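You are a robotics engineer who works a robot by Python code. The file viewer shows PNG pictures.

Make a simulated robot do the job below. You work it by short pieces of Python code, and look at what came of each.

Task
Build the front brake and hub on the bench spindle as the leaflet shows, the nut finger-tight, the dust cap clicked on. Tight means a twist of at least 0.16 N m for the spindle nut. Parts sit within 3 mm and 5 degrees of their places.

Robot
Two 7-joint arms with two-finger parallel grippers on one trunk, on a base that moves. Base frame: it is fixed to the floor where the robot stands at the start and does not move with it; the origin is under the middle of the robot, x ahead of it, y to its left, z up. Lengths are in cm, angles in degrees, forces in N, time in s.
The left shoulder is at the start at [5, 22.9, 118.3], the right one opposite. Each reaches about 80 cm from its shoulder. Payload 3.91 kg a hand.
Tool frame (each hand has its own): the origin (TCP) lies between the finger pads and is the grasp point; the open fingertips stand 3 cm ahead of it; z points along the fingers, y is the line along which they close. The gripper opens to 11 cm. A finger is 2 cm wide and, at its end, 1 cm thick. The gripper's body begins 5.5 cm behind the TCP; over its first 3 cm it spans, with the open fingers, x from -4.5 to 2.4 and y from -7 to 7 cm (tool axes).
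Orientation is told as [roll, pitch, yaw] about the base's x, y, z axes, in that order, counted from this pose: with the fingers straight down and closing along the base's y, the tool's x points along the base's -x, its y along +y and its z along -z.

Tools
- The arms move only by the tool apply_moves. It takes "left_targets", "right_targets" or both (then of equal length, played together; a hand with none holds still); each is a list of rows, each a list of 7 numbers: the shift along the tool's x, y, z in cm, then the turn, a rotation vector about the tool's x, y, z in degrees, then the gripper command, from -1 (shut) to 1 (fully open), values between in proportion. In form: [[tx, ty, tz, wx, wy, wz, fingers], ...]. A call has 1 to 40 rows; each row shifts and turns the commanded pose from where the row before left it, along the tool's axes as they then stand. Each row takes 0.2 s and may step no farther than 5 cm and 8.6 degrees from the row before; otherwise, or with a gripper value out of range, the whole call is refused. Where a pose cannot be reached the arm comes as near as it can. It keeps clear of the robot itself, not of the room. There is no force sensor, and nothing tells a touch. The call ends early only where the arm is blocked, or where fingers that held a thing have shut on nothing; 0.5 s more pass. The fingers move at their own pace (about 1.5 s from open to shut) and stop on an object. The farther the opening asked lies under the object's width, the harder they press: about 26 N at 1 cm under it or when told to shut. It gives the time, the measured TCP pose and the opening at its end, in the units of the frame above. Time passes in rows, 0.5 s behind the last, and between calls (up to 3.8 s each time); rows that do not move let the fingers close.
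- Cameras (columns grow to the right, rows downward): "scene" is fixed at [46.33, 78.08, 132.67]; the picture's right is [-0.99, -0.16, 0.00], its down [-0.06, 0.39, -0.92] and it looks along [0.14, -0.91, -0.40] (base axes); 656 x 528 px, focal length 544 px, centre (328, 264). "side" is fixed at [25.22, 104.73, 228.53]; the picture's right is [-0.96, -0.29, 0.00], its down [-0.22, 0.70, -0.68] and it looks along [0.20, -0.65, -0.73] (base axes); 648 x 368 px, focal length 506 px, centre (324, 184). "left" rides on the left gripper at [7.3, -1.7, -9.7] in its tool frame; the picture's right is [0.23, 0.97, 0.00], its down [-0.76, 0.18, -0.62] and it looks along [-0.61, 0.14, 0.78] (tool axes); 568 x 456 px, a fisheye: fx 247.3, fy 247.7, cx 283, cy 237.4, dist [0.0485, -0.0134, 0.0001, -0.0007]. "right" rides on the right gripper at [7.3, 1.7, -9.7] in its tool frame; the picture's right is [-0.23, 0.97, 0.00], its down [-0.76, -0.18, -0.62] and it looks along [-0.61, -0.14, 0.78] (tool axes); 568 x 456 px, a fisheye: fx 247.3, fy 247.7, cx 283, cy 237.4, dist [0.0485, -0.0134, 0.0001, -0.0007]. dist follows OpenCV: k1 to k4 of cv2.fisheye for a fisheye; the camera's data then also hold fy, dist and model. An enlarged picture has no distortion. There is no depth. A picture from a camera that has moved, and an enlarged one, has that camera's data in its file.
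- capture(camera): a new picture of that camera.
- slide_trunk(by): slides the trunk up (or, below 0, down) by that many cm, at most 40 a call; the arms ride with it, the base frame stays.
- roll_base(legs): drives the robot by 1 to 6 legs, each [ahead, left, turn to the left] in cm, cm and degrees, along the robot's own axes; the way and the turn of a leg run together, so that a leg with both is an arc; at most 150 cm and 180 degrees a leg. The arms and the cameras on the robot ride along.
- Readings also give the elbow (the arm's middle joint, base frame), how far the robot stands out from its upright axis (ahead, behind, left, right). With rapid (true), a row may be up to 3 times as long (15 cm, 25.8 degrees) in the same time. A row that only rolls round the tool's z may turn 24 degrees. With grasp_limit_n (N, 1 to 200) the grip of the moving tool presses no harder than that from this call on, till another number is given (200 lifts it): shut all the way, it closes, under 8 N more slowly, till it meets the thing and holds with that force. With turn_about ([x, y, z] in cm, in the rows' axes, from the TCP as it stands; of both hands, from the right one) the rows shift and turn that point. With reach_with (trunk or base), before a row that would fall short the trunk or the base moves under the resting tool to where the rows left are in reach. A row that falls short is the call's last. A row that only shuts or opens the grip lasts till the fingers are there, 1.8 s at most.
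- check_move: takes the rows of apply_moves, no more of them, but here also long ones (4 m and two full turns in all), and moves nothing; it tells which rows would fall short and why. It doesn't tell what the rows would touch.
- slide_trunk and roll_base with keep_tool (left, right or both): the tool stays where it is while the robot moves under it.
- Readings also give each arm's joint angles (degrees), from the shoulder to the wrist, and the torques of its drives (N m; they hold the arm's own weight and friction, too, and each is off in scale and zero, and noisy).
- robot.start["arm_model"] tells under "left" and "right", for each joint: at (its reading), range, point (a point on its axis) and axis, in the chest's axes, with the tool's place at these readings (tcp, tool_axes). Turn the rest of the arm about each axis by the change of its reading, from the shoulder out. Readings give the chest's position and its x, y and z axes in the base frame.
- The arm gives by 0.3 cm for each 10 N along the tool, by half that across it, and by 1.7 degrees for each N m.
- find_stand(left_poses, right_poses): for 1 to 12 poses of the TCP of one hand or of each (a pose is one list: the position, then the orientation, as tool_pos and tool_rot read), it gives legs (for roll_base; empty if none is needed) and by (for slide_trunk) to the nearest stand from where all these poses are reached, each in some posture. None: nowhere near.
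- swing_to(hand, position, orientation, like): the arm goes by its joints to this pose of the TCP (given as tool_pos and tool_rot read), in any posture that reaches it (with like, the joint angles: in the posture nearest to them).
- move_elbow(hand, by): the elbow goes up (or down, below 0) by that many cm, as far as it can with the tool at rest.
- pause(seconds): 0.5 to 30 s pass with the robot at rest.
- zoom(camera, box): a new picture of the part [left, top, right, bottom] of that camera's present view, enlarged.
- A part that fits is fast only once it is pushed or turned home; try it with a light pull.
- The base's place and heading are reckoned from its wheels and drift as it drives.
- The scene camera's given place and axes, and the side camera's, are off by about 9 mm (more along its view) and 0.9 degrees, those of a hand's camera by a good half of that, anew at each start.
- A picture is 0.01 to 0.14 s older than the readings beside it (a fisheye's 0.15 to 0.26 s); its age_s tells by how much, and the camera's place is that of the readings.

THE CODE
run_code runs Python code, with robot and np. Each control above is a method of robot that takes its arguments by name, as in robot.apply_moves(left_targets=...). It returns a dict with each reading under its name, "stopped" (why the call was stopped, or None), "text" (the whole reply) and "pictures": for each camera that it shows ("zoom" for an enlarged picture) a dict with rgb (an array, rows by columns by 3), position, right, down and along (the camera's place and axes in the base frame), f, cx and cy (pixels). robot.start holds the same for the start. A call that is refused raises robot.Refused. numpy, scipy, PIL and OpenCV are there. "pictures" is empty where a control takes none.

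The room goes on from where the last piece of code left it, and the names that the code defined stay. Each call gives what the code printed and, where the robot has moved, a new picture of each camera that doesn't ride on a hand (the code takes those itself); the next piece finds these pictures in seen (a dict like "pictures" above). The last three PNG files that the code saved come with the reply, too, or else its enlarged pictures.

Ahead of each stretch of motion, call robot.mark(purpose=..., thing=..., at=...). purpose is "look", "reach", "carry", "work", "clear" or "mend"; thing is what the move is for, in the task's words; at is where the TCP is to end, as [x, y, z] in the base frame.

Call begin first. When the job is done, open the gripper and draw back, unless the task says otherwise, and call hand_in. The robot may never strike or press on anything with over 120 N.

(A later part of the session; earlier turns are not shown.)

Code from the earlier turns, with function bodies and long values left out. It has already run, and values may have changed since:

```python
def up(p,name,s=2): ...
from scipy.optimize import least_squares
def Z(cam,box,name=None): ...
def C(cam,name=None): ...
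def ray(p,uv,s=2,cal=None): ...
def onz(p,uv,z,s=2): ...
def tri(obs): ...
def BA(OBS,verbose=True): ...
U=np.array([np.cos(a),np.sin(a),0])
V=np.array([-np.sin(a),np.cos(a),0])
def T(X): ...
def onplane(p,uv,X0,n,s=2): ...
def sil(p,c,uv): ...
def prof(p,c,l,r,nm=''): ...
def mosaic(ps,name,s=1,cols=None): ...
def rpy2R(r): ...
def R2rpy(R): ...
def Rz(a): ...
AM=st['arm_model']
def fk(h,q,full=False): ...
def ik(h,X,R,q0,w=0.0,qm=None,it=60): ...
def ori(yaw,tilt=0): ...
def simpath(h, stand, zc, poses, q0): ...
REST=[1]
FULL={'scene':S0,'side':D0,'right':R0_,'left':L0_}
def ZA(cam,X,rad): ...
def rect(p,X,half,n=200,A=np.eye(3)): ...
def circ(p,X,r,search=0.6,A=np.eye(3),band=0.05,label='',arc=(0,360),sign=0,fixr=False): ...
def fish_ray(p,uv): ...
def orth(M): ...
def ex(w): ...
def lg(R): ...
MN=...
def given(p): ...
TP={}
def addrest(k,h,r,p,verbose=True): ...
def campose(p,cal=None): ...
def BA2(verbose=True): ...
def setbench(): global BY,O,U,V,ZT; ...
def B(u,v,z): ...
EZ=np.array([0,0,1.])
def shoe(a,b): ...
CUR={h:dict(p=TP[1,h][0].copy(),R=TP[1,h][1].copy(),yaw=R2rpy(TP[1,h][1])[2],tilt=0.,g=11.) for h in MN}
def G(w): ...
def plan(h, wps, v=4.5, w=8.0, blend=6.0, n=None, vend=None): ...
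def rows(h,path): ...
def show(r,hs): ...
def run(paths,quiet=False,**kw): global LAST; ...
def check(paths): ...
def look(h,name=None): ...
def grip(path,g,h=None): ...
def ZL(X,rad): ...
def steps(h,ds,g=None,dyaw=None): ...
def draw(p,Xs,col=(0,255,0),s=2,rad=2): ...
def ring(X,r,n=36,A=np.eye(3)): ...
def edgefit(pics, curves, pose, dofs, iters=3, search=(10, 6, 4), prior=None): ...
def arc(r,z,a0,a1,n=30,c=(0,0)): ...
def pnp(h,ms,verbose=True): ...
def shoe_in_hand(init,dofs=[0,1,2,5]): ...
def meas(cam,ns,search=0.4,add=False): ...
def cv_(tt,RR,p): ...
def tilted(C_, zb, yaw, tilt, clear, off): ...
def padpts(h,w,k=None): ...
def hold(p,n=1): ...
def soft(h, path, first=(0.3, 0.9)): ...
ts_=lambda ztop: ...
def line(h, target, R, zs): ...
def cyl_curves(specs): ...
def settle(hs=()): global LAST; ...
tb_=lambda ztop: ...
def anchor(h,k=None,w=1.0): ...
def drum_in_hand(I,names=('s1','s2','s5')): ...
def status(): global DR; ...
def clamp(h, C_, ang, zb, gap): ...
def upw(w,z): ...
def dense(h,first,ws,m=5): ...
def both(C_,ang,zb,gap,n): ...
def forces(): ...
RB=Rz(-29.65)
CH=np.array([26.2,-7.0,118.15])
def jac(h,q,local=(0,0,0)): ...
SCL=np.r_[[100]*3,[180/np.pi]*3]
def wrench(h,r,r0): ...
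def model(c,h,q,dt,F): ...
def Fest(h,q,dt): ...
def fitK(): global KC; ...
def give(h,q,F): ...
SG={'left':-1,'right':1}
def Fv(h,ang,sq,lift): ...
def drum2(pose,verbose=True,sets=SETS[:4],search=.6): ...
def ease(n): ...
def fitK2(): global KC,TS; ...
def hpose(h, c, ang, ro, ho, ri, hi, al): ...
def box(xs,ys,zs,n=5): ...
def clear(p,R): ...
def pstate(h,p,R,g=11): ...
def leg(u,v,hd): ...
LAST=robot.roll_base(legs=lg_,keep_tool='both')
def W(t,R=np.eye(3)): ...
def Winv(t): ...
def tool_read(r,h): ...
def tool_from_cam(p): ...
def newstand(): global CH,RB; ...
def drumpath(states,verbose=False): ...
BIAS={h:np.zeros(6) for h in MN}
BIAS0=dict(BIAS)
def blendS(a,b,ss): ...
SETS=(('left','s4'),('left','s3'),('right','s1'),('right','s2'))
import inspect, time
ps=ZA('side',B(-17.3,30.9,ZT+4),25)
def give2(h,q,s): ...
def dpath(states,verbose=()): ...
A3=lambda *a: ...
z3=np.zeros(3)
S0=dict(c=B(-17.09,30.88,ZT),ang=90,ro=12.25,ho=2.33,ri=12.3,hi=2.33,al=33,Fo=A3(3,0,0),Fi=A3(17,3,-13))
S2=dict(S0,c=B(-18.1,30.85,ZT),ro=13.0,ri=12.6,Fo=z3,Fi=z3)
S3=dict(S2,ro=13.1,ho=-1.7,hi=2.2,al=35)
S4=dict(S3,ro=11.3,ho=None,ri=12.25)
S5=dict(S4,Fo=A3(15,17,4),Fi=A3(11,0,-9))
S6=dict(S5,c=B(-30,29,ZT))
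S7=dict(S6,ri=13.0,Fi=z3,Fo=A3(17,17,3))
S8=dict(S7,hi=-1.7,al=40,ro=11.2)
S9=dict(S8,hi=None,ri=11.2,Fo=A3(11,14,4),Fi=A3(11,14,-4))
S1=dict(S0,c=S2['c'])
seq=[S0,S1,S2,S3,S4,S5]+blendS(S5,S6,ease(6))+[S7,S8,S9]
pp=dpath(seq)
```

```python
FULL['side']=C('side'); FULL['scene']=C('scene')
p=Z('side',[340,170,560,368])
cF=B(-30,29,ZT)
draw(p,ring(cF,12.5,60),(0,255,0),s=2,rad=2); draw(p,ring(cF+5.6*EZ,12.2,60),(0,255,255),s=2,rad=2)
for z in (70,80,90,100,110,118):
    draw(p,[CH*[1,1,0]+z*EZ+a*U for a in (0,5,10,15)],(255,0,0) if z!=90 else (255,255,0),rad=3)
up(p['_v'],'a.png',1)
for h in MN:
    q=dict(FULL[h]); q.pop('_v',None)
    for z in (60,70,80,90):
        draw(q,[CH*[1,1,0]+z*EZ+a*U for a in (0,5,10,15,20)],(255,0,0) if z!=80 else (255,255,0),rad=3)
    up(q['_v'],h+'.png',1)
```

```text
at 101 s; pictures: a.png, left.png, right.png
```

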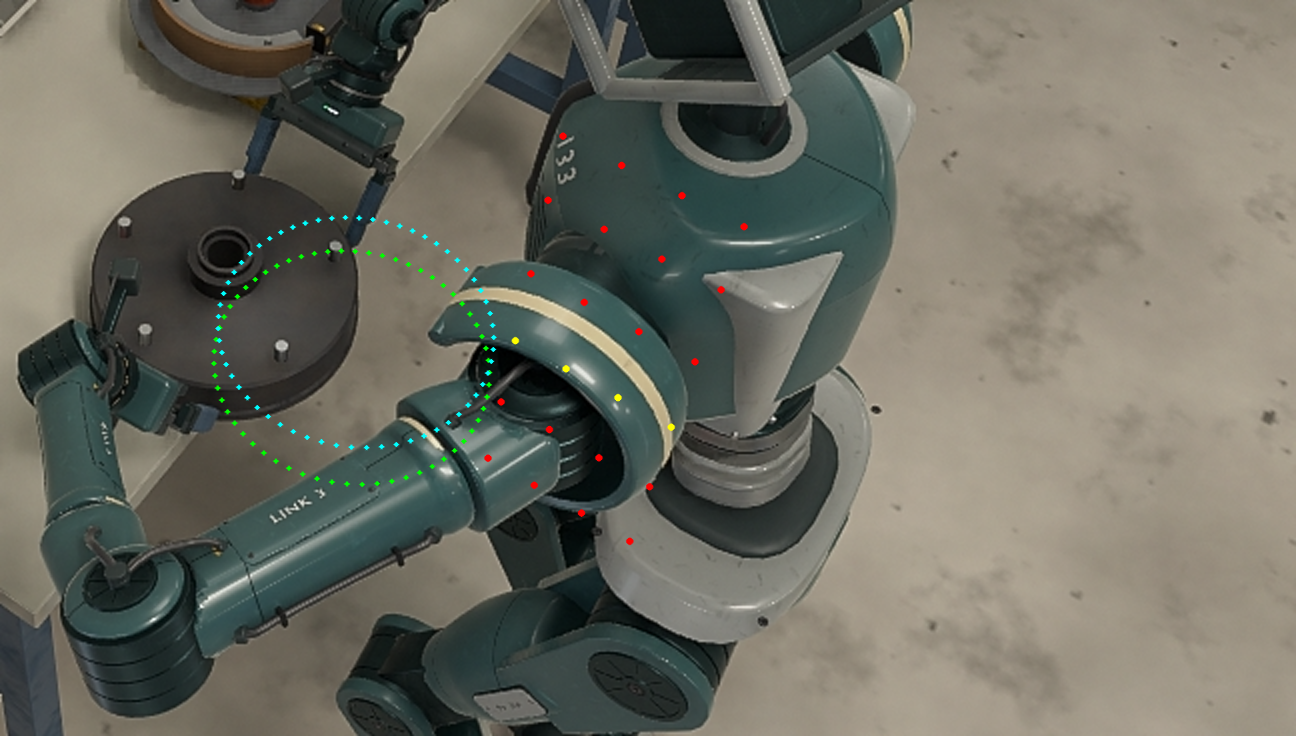

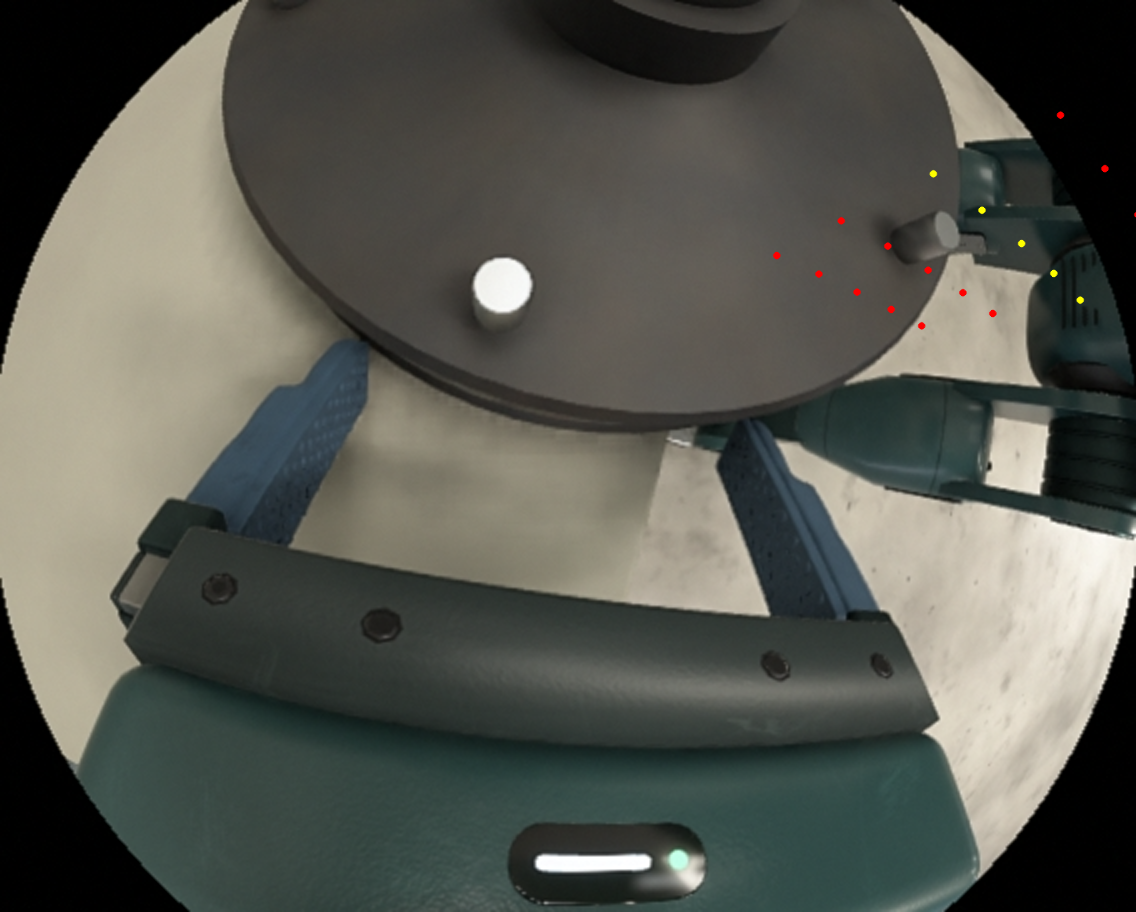

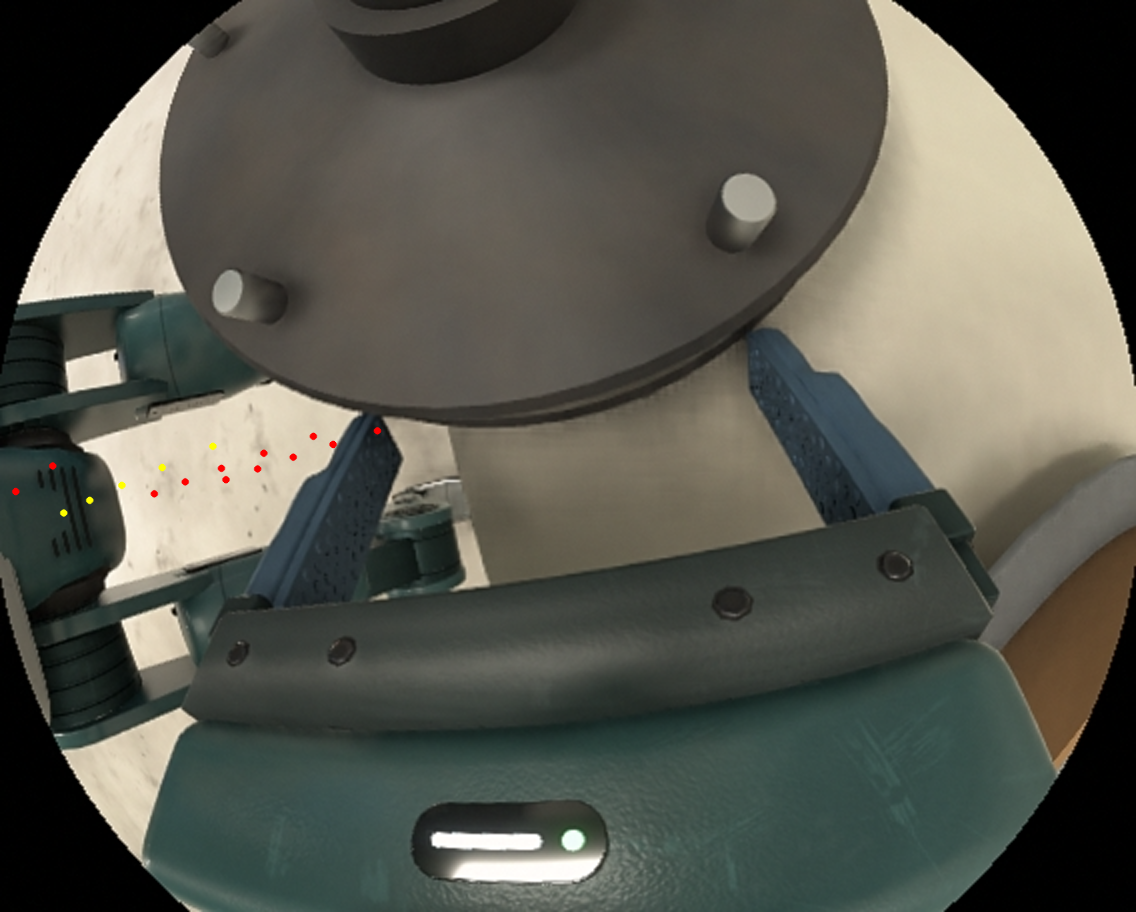

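```python
robot.mark(purpose='reach',thing='brake drum (under its overhanging rim)',at=Winv(hpose('left',**{k:S3[k] for k in('c','ang','ro','ho','ri','hi','al')})[0]))
rest=dpath([S2]+blendS(S2,S3,ease(5)))
pp={}
for h in MN:
    a=hold(steps(h,[-.5*U,-.5*U]),1); b=rest[h]
    mid=dict(b[0],p=(a[-1]['p']+b[0]['p'])/2,R=ex(.5*lg(b[0]['R']@a[-1]['R'].T))@a[-1]['R'])
    pp[h]=a+[mid]+b
check(pp); run(pp,quiet=True); settle(['left','right'])
pl=look('left','l.png'); pr=look('right','r.png')
DP,vis=drum2((B(-18.0,30.9,ZT),Rz(-25.3)),sets=SETS)
ps=ZA('side',B(-18,30.9,ZT+4),25); up(ps,'s.png',2)
for h in MN: print(h,clear(*TP[REST[0],h]))
```

```text
10 every row is in reach
t 103.9 stopped None chest [9.85, 11.8, 118.07]
left bench [-18.58  45.23  86.04] d [ 0.18  0.   -0.12] drot [0.22 0.17 0.03] grip 10.84 
  q [74.9, 74.3, -108.1, 116.6, -83.8, 27.5, -70.9] tau [8.71, 2.07, 5.38, 2.91, 0.11, -0.66, 0.04] elbow [-43.11  74.31 114.62]
right bench [-18.74  16.59  86.18] d [0.03 0.05 0.02] drot [ 0.02 -0.07 -0.04] grip 10.83 
  q [69.5, 47.5, -102.4, 120.3, -130.7, 35.7, -12.2] tau [9.29, 2.06, 6.24, 3.78, -0.2, -0.74, -0.01] elbow [-31.56 -21.93 109.87]
left cam-derived d [ 0.12  0.01 -0.1 ] [0.34 0.16 0.08]
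right cam-derived d [-0.06  0.13 -0.01] [-0.08 -0.05 -0.04]
drum [-18.43  30.98  84.11] rot [  0.13  -0.05 -25.59] res 1.0 n 4
   left tips h [ 2.06 -1.78] r [12.74 12.85] tilt 32.3
   right tips h [-1.63  2.27] r [13.03 12.77] tilt 32.5
left [ 0.85 30.59 32.84]
right [1.01 5.3  6.84]
at 104 s; pictures: scene, side, l.png, r.png, s.png
```

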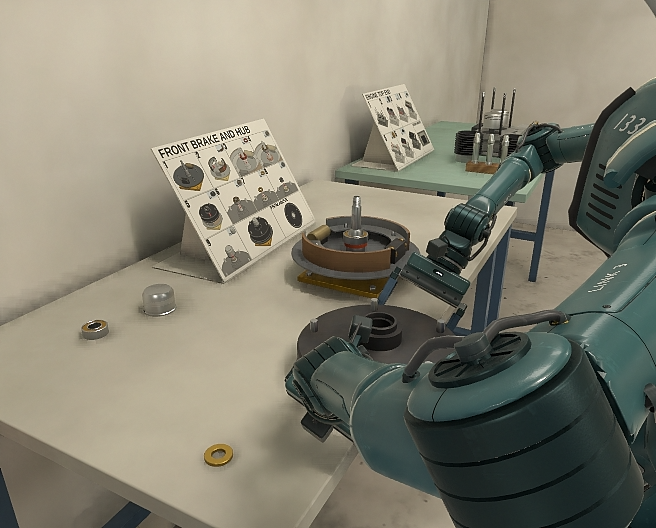

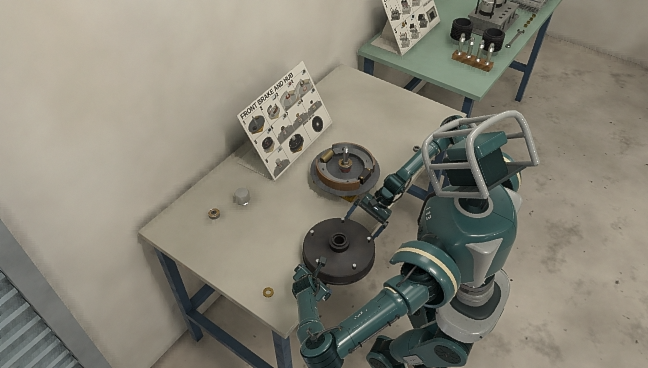

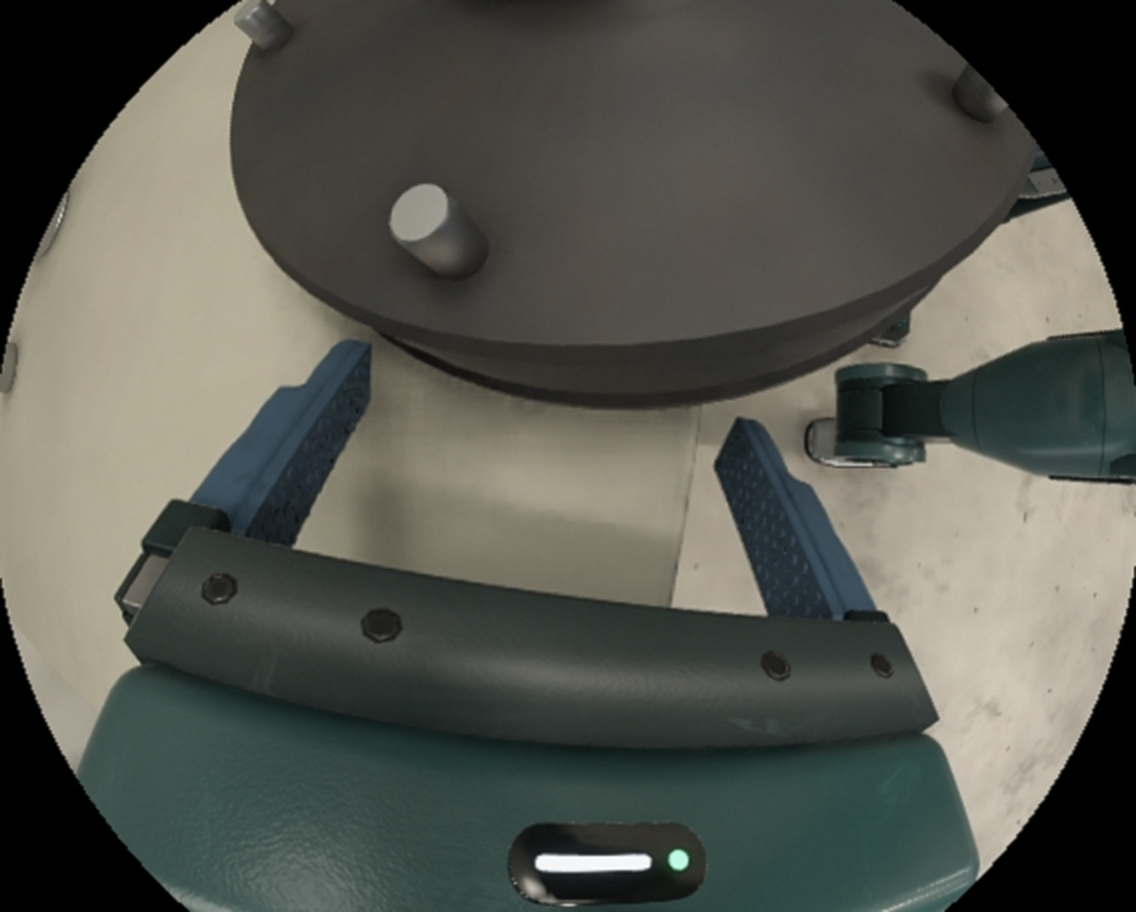

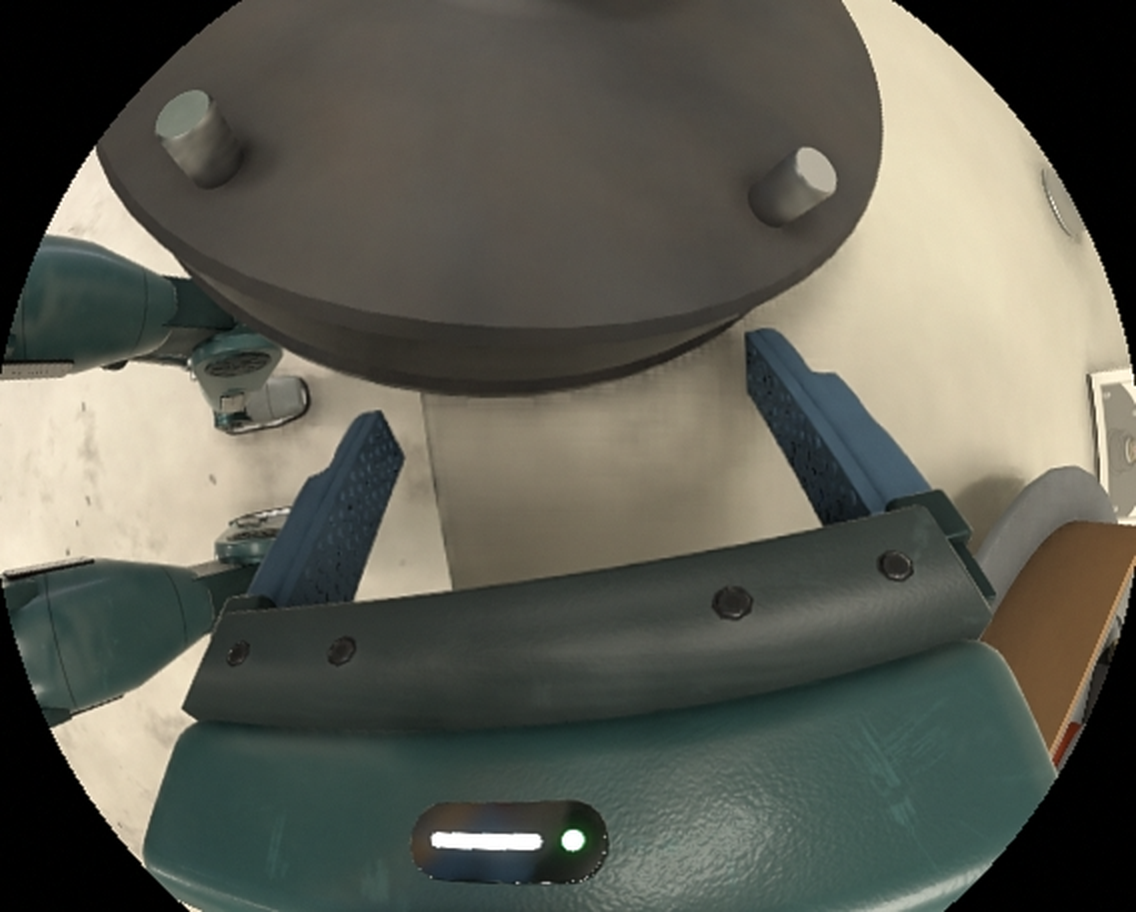

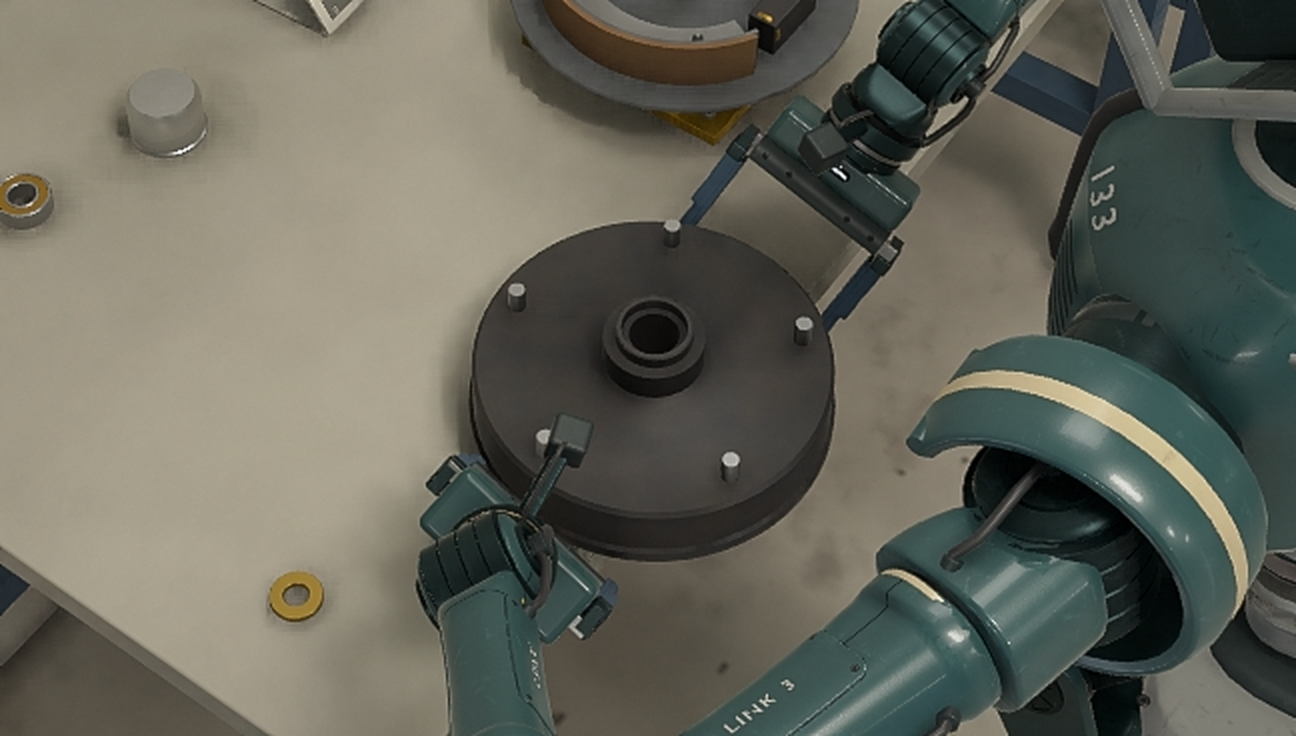

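```python
r0=LAST
for h in MN:
    t,R=TP[REST[0],h]; BIAS[h]=0.5*np.r_[t-CUR[h]['p'],lg(R@CUR[h]['R'].T)]; BIAS0[h]=BIAS[h]
c1=B(-18.43,30.98,ZT-.03)
S4a=dict(S3,c=c1,ro=11.15,ho=-1.65,ri=12.3,hi=2.15)
S4=dict(S4a,ho=None,ri=12.25)
S5=dict(S4,Fo=A3(15,15,3),Fi=A3(12,0,-10))
S5b=dict(S5,c=c1-2.2*U-.3*V)
tcp=lambda s,h='left':Winv(hpose(h,**{k:s[k] for k in('c','ang','ro','ho','ri','hi','al')})[0])
robot.mark(purpose='carry',thing='brake drum',at=tcp(S5b))
pp=dpath(blendS(S3,S4a,[.35,.75,1])+blendS(S4,S5,[.35,.7,1])+blendS(S5,S5b,ease(4)),verbose=[2,5,-1])
run(pp,quiet=True); settle(['left','right'])
pl=look('left','l.png'); pr=look('right','r.png')
DP,vis=drum2((S5b['c'],Rz(-25.5)),sets=SETS,search=.9); forces()
mosaic(vis,'v.png')
for h in MN: print(h,clear(*TP[REST[0],h]))
```

```text
2 left [-19.07  43.96  86.13] [  75.   74. -110.  122. -105.   25.  -43.] e 0.00 hs [-1.65  2.15] tau [0. 0. 0. 0. 0. 0. 0.] give [ 0.07  0.03 -0.05] [0.1  0.12 0.03] clr [ 1.03 30.34 32.59]
5 left [-19.05  43.93  86.19] [  75.   74. -110.  121. -104.   25.  -45.] e 0.00 hs [-1.55  2.15] tau [  2.1 -11.3   3.8  14.2   2.8  -3.7   0.5] give [ 0.1   0.99 -0.54] [ 2.39 -0.07 -0.1 ] clr [ 1.02 30.28 32.53]
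9 left [-21.25  43.63  86.19] [  74.   77. -110.  126. -110.   25.  -40.] e 0.00 hs [-1.55  2.15] tau [  1.7 -10.9   3.2  14.4   2.6  -4.2   0.5] give [ 0.13  0.99 -0.56] [ 2.53 -0.05 -0.05] clr [ 1.02 30.65 32.9 ]
  min clear [ 1.02 30.28 32.53]
2 right [-19.07  18.    86.13] [  64.   45.  -98.  122. -142.   44.    2.] e 0.00 hs [-1.65  2.15] tau [0. 0. 0. 0. 0. 0. 0.] give [-0.02  0.04  0.  ] [-0.01 -0.03 -0.02] clr [1.03 6.33 8.18]
5 right [-19.05  18.03  86.19] [  65.   45.  -98.  122. -140.   44.    2.] e 0.00 hs [-1.55  2.15] tau [  2.1 -14.5   6.   11.5   1.1  -6.6   0.5] give [ 0.47 -1.14 -0.74] [-3.08 -0.49 -1.05] clr [1.02 6.3  8.15]
9 right [-21.25  17.73  86.19] [  63.   46.  -98.  126. -144.   46.    4.] e 0.00 hs [-1.55  2.15] tau [  1.8 -14.2   5.5  11.5   0.9  -6.6   0.5] give [ 0.49 -1.1  -0.71] [-3.06 -0.54 -1.09] clr [1.02 7.66 9.61]
  min clear [1.02 5.64 7.32]
t 106.9 stopped None chest [10.0, 11.76, 118.15]
left bench [-21.01  43.89  86.12] d [ 0.75  1.08 -0.63] drot [ 1.41 -0.88  0.55] grip 11.01 
  q [74.5, 76.9, -111.4, 125.0, -109.7, 22.8, -40.1] tau [9.0, -7.22, 7.38, 17.74, 1.09, -4.78, 0.32] elbow [-44.52  74.86 115.04]
right bench [-21.25  17.95  86.15] d [ 0.18 -0.99 -0.75] drot [-1.89  0.47 -2.34] grip 11.01 
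  q [61.3, 46.2, -97.1, 126.2, -146.0, 45.2, 6.2] tau [9.63, -8.66, 9.48, 13.8, 0.11, -5.6, -0.15] elbow [-32.63 -21.64 107.05]
left cam-derived d [ 0.68  0.94 -0.56] [ 1.25 -0.79  0.64]
right cam-derived d [ 0.32 -0.9  -0.67] [-1.94  0.57 -2.25]
drum [-20.39  30.9   84.16] rot [ -0.18   0.05 -26.13] res 0.6 n 4
   left tips h [ 2.17 -1.58] r [12.28 11.01] tilt 33.7
   right tips h [-1.54  2.07] r [11.02 12.25] tilt 33.9
left squeeze 25 lift 13 side -6 | give in 1.22 up 0.60
right squeeze 19 lift 11 side 6 | give in 0.89 up 0.71
left [ 1.03 30.83 33.08]
right [0.99 7.69 9.66]
at 107 s; pictures: scene, side, l.png, r.png, v.png
```

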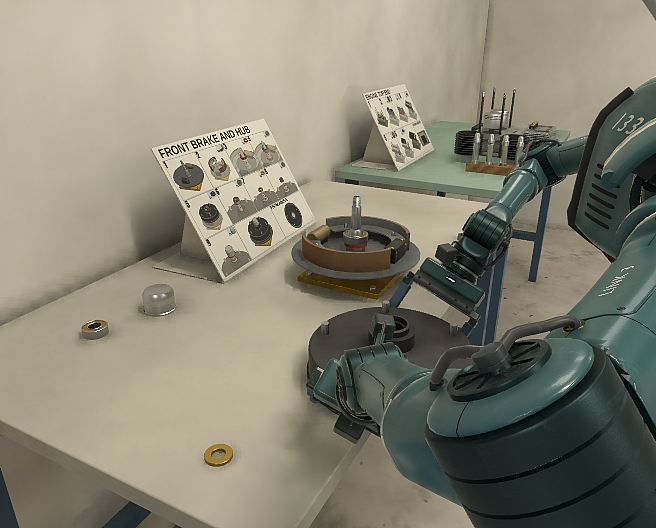

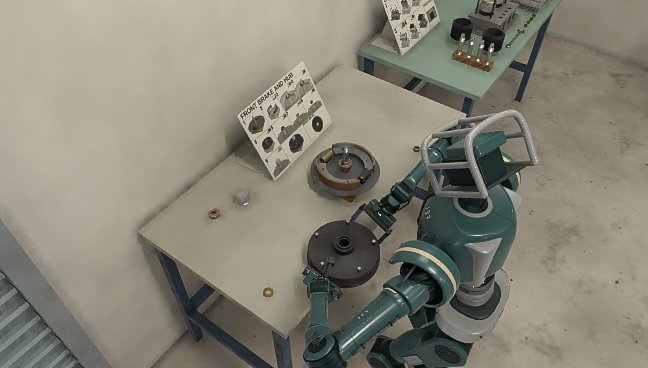

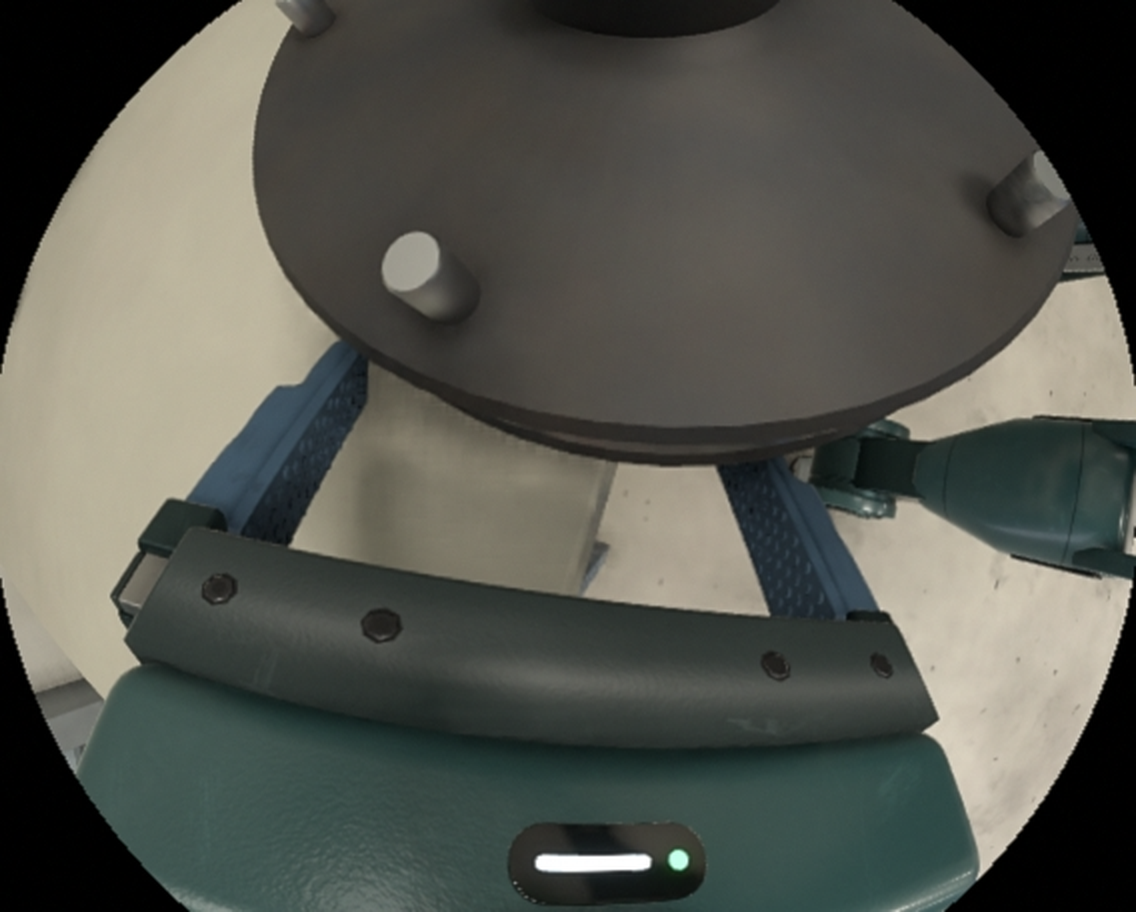

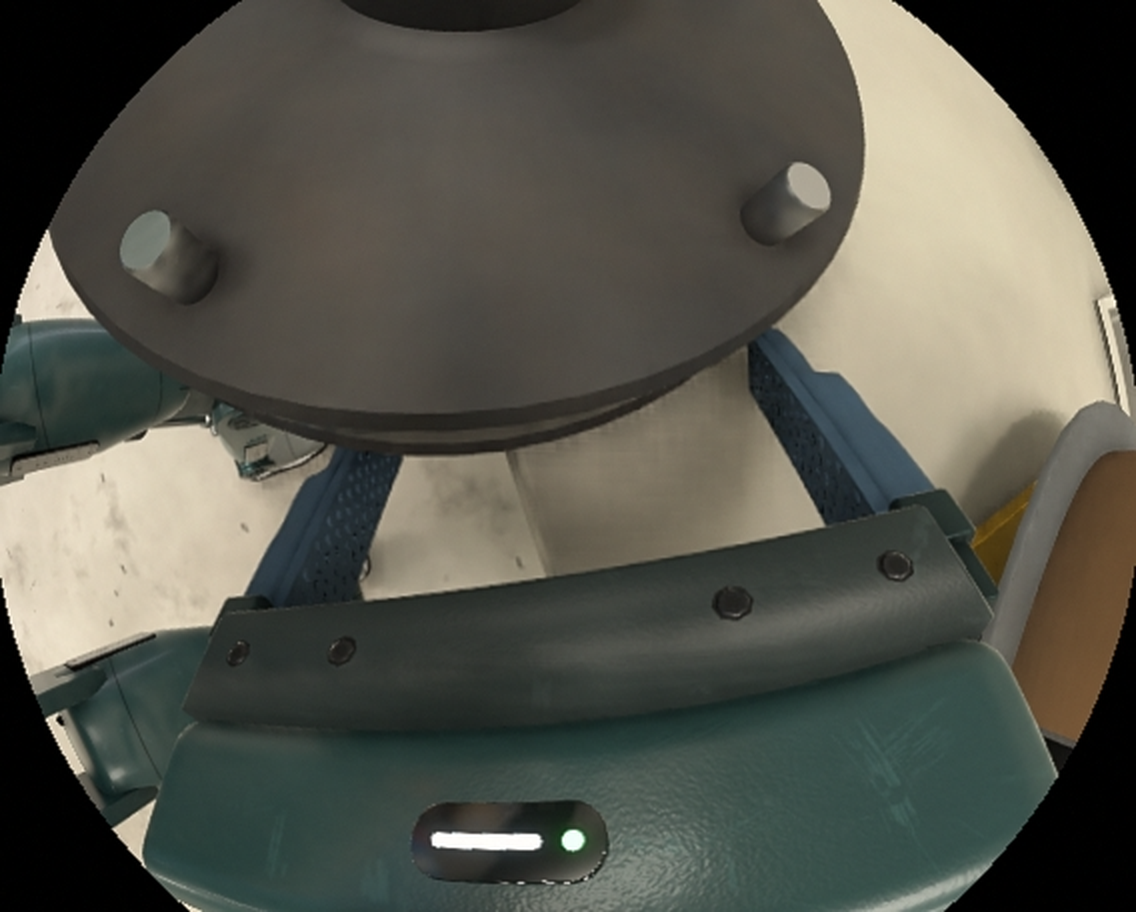

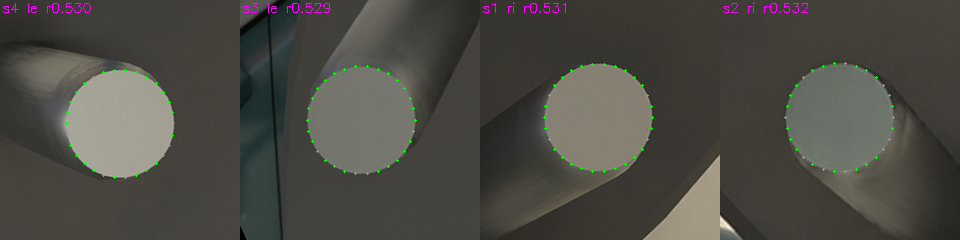

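```python
src=inspect.getsource(hpose).replace('12.42','RIM'); RIM=12.3; exec(src)
S5c=dict(S5b,ro=11.0)
S6=dict(S5c,c=B(-30.0,29.6,ZT),Fo=A3(17,17,3),Fi=A3(11,0,-9))
pp=dpath(blendS(S5c,S6,ease(9)),verbose=[0,-1])
for h in MN: print(Rz(-BY)@(pp[h][0]['p']-CUR[h]['p']),lg(pp[h][0]['R']@CUR[h]['R'].T))
txt=robot.check_move(**{h+'_targets':rows(h,p) for h,p in pp.items()})['text']; print(txt)
if 'every row is in reach' in txt:
    robot.mark(purpose='carry',thing='brake drum',at=tcp(S6))
    run(pp,quiet=True); settle(['left','right'])
    pl=look('left','l.png'); pr=look('right','r.png')
    DP,vis=drum2((S6['c']+.2*U+.2*V,Rz(-26.2)),sets=SETS,search=.9); forces()
    mosaic(vis,'v.png')
    for h in MN: print(h,clear(*TP[REST[0],h]))
```

```text
0 left [-21.57  43.5   86.17] [  74.   77. -111.  126. -114.   24.  -36.] e 0.00 hs [-1.58  2.15] tau [  1.7 -10.8   3.2  14.4   2.5  -4.5   0.5] give [ 0.14  1.01 -0.59] [ 2.63 -0.01 -0.  ] clr [ 1.02 30.71 32.96]
8 left [-30.62  42.46  86.2 ] [  64.   86. -113.  141. -143.   24.  -16.] e 0.00 hs [-1.58  2.15] tau [ 1.  -9.9  1.4 15.7  1.8 -6.3  0.7] give [ 0.29  1.12 -0.72] [ 3.46 -0.34  0.06] clr [ 2.04 33.56 35.81]
  min clear [ 1.02 30.71 32.96]
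0 right [-21.57  17.79  86.17] [  62.   46.  -97.  127. -146.   47.    6.] e 0.01 hs [-1.58  2.15] tau [  1.8 -14.2   5.4  11.5   0.8  -6.6   0.5] give [ 0.49 -1.09 -0.72] [-3.08 -0.54 -1.11] clr [1.02 7.94 9.92]
8 right [-30.62  16.74  86.2 ] [  51.   51. -100.  141. -164.   56.   14.] e 0.00 hs [-1.58  2.15] tau [  1.1 -13.3   4.3  11.8  -0.2  -6.9   0.7] give [ 0.49 -0.95 -0.73] [-3.32 -0.76 -0.87] clr [ 2.04 14.89 17.05]
  min clear [1.02 7.94 9.92]
[-0.33 -0.14  0.01] [-0.14 -0.15  0.7 ]
[-0.33  0.05 -0.01] [-0.05 -0.13 -0.73]
every row is in reach
t 109.5 stopped None chest [9.97, 11.7, 117.93]
left bench [-30.55  42.7   85.99] d [ 0.77  1.18 -0.94] drot [ 2.24 -1.73  1.1 ] grip 11.01 
  q [60.5, 86.9, -110.0, 140.5, -146.0, 22.6, -14.2] tau [7.78, -6.87, 6.67, 26.04, 0.72, -8.81, 0.58] elbow [-49.87  76.07 115.68]
right bench [-30.47  16.82  86.1 ] d [ 0.33 -1.04 -0.84] drot [-2.58 -0.27 -1.65] grip 11.01 
  q [49.0, 50.9, -98.5, 141.3, -165.7, 55.4, 14.6] tau [7.6, -9.2, 8.12, 15.9, -0.85, -6.58, 0.28] elbow [-36.61 -23.34 103.92]
left cam-derived d [ 0.92  1.19 -0.98] [ 2.21 -1.69  1.13]
right cam-derived d [ 0.25 -1.09 -0.84] [-2.72 -0.06 -1.6 ]
drum [-29.53  29.73  83.95] rot [ -0.41  -1.15 -25.89] res 0.3 n 4
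   left tips h [ 2.15 -1.47] r [12.35 11.13] tilt 33.4
   right tips h [-1.41  2.14] r [11.13 12.3 ] tilt 33.5
left squeeze 25 lift 36 side -19 | give in 1.43 up 0.96
right squeeze 22 lift 16 side 8 | give in 0.99 up 0.84
left [ 1.83 33.82 36.07]
right [ 1.9  14.76 16.96]
at 109 s; pictures: scene, side, l.png, r.png, v.png
```

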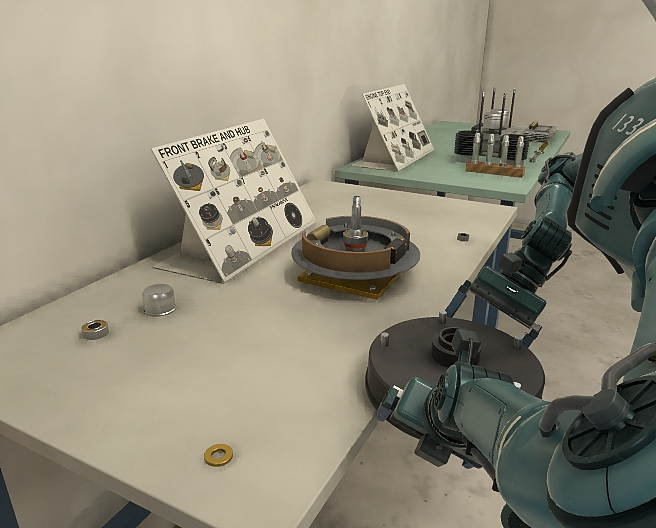

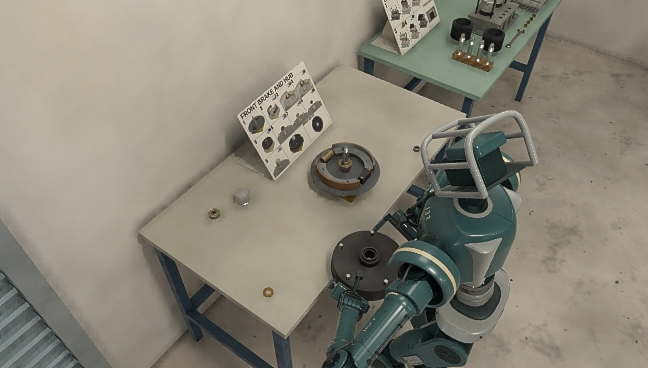

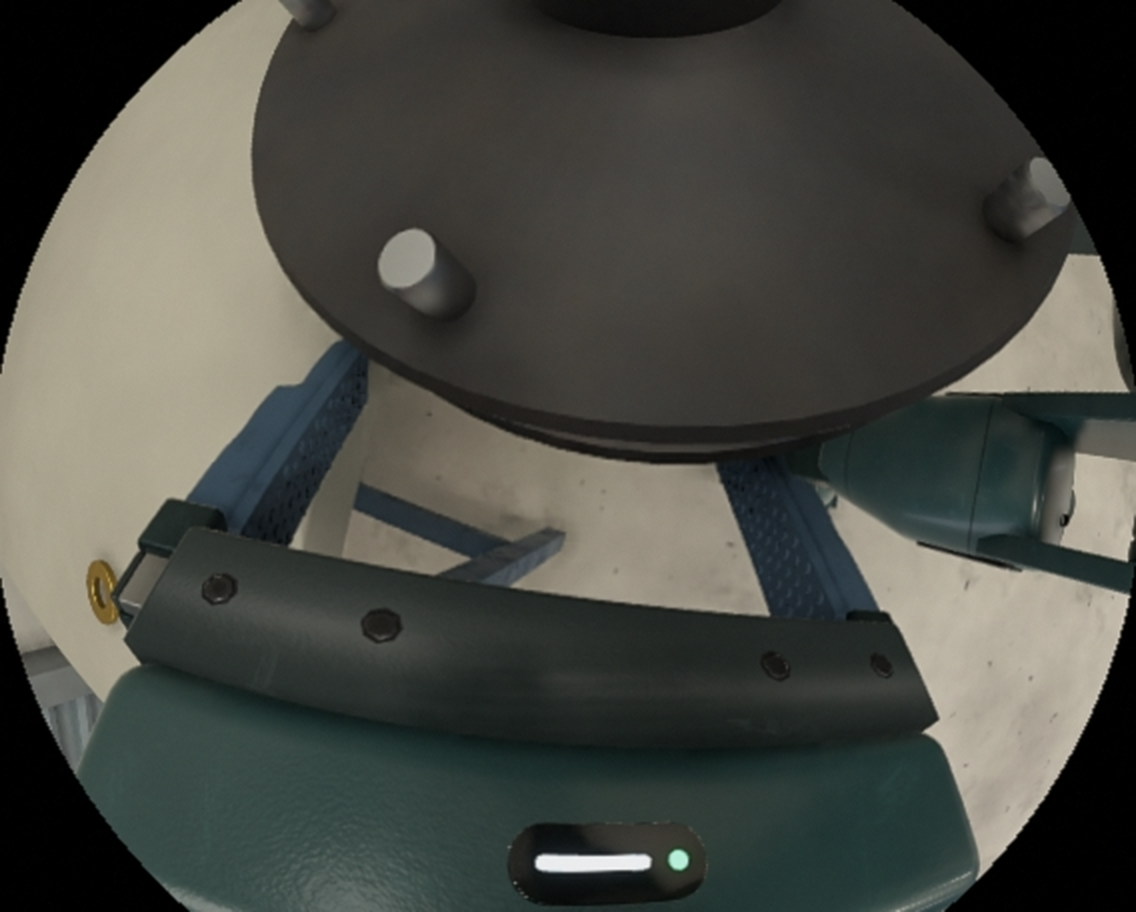

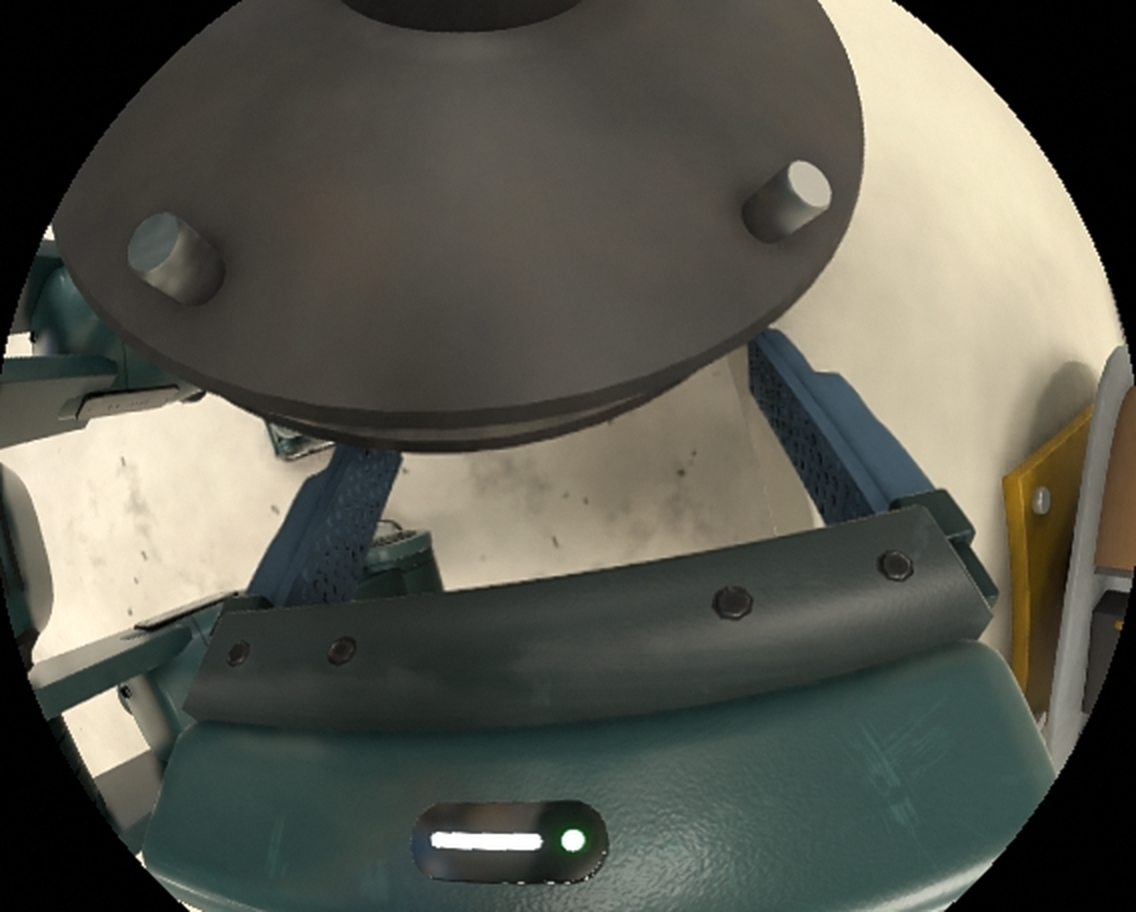

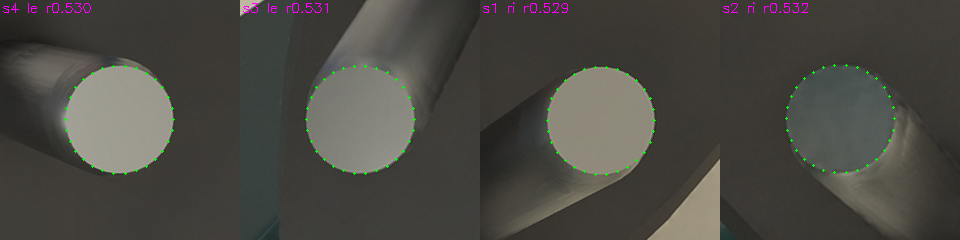

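```python
def fitF(s,r_0=None):
    out={}
    for h in MN:
        q=np.array(LAST[h+'_joint angles']); t,R=TP[REST[0],h]; g=np.r_[t-CUR[h]['p'],lg(R@CUR[h]['R'].T)]-BIAS[h]
        dt=np.array(LAST[h+'_joint torques'])-np.array((r_0 or r0)[h+'_joint torques'])
        def res(x):
            gm,tm=give2(h,q,dict(s,Fo=x[:3],Fi=x[3:]))
            return np.r_[(tm-dt)/(np.array([1.5,1,1,1,.3,.3,.05])+.07*abs(dt)),(gm-g)/np.array([.12]*3+[.4]*3),(x[2]-s['Fo'][2])/2]
        so=least_squares(res,np.r_[s['Fo'],s['Fi']]); out[h]=so.x
        print(h,'Fo',so.x[:3].round(),'Fi',so.x[3:].round(),'res',so.fun.round(1),'give',Rz(-BY)@g[:3],Rz(-BY)@g[3:])
    return out
F6=fitF(S6)
print(Rz(-BY)@lg(DP[1]@Rz(25.9)))
ps=ZA('scene',DP[0]+3*EZ,20); up(ps,'s.png',2)
for h in MN:
    q=dict(FULL[h]); q.pop('_v',None)
    draw(q,[B(-21.9,v,z) for v in np.arange(0,62,1.) for z in (ZT,ZT-2.5)],rad=1)
    up(q['_v'],h+'.png',1)
```

```text
left Fo [ 48. -26.   3.] Fi [-17.  42. -28.] res [ 0.1 -0.4 -1.4 -1.4  0.8  0.5 -0.3 -1.4 -0.7 -0.1  3.6  1.4 -1.   0. ] give [ 0.36  1.36 -0.9 ] [ 2.55 -1.04  1.09]
right Fo [27. -7.  3.] Fi [ -4.  21. -22.] res [ 0.3 -0.6 -0.6  0.6  0.6 -0.3  0.  -0.3  1.1  0.4 -0.4  1.6  0.6  0. ] give [ 0.64 -0.96 -0.84] [-2.46 -0.97 -1.6 ]
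[-0.29 -1.17  0.01]
at 109 s; pictures: s.png, left.png, right.png
```

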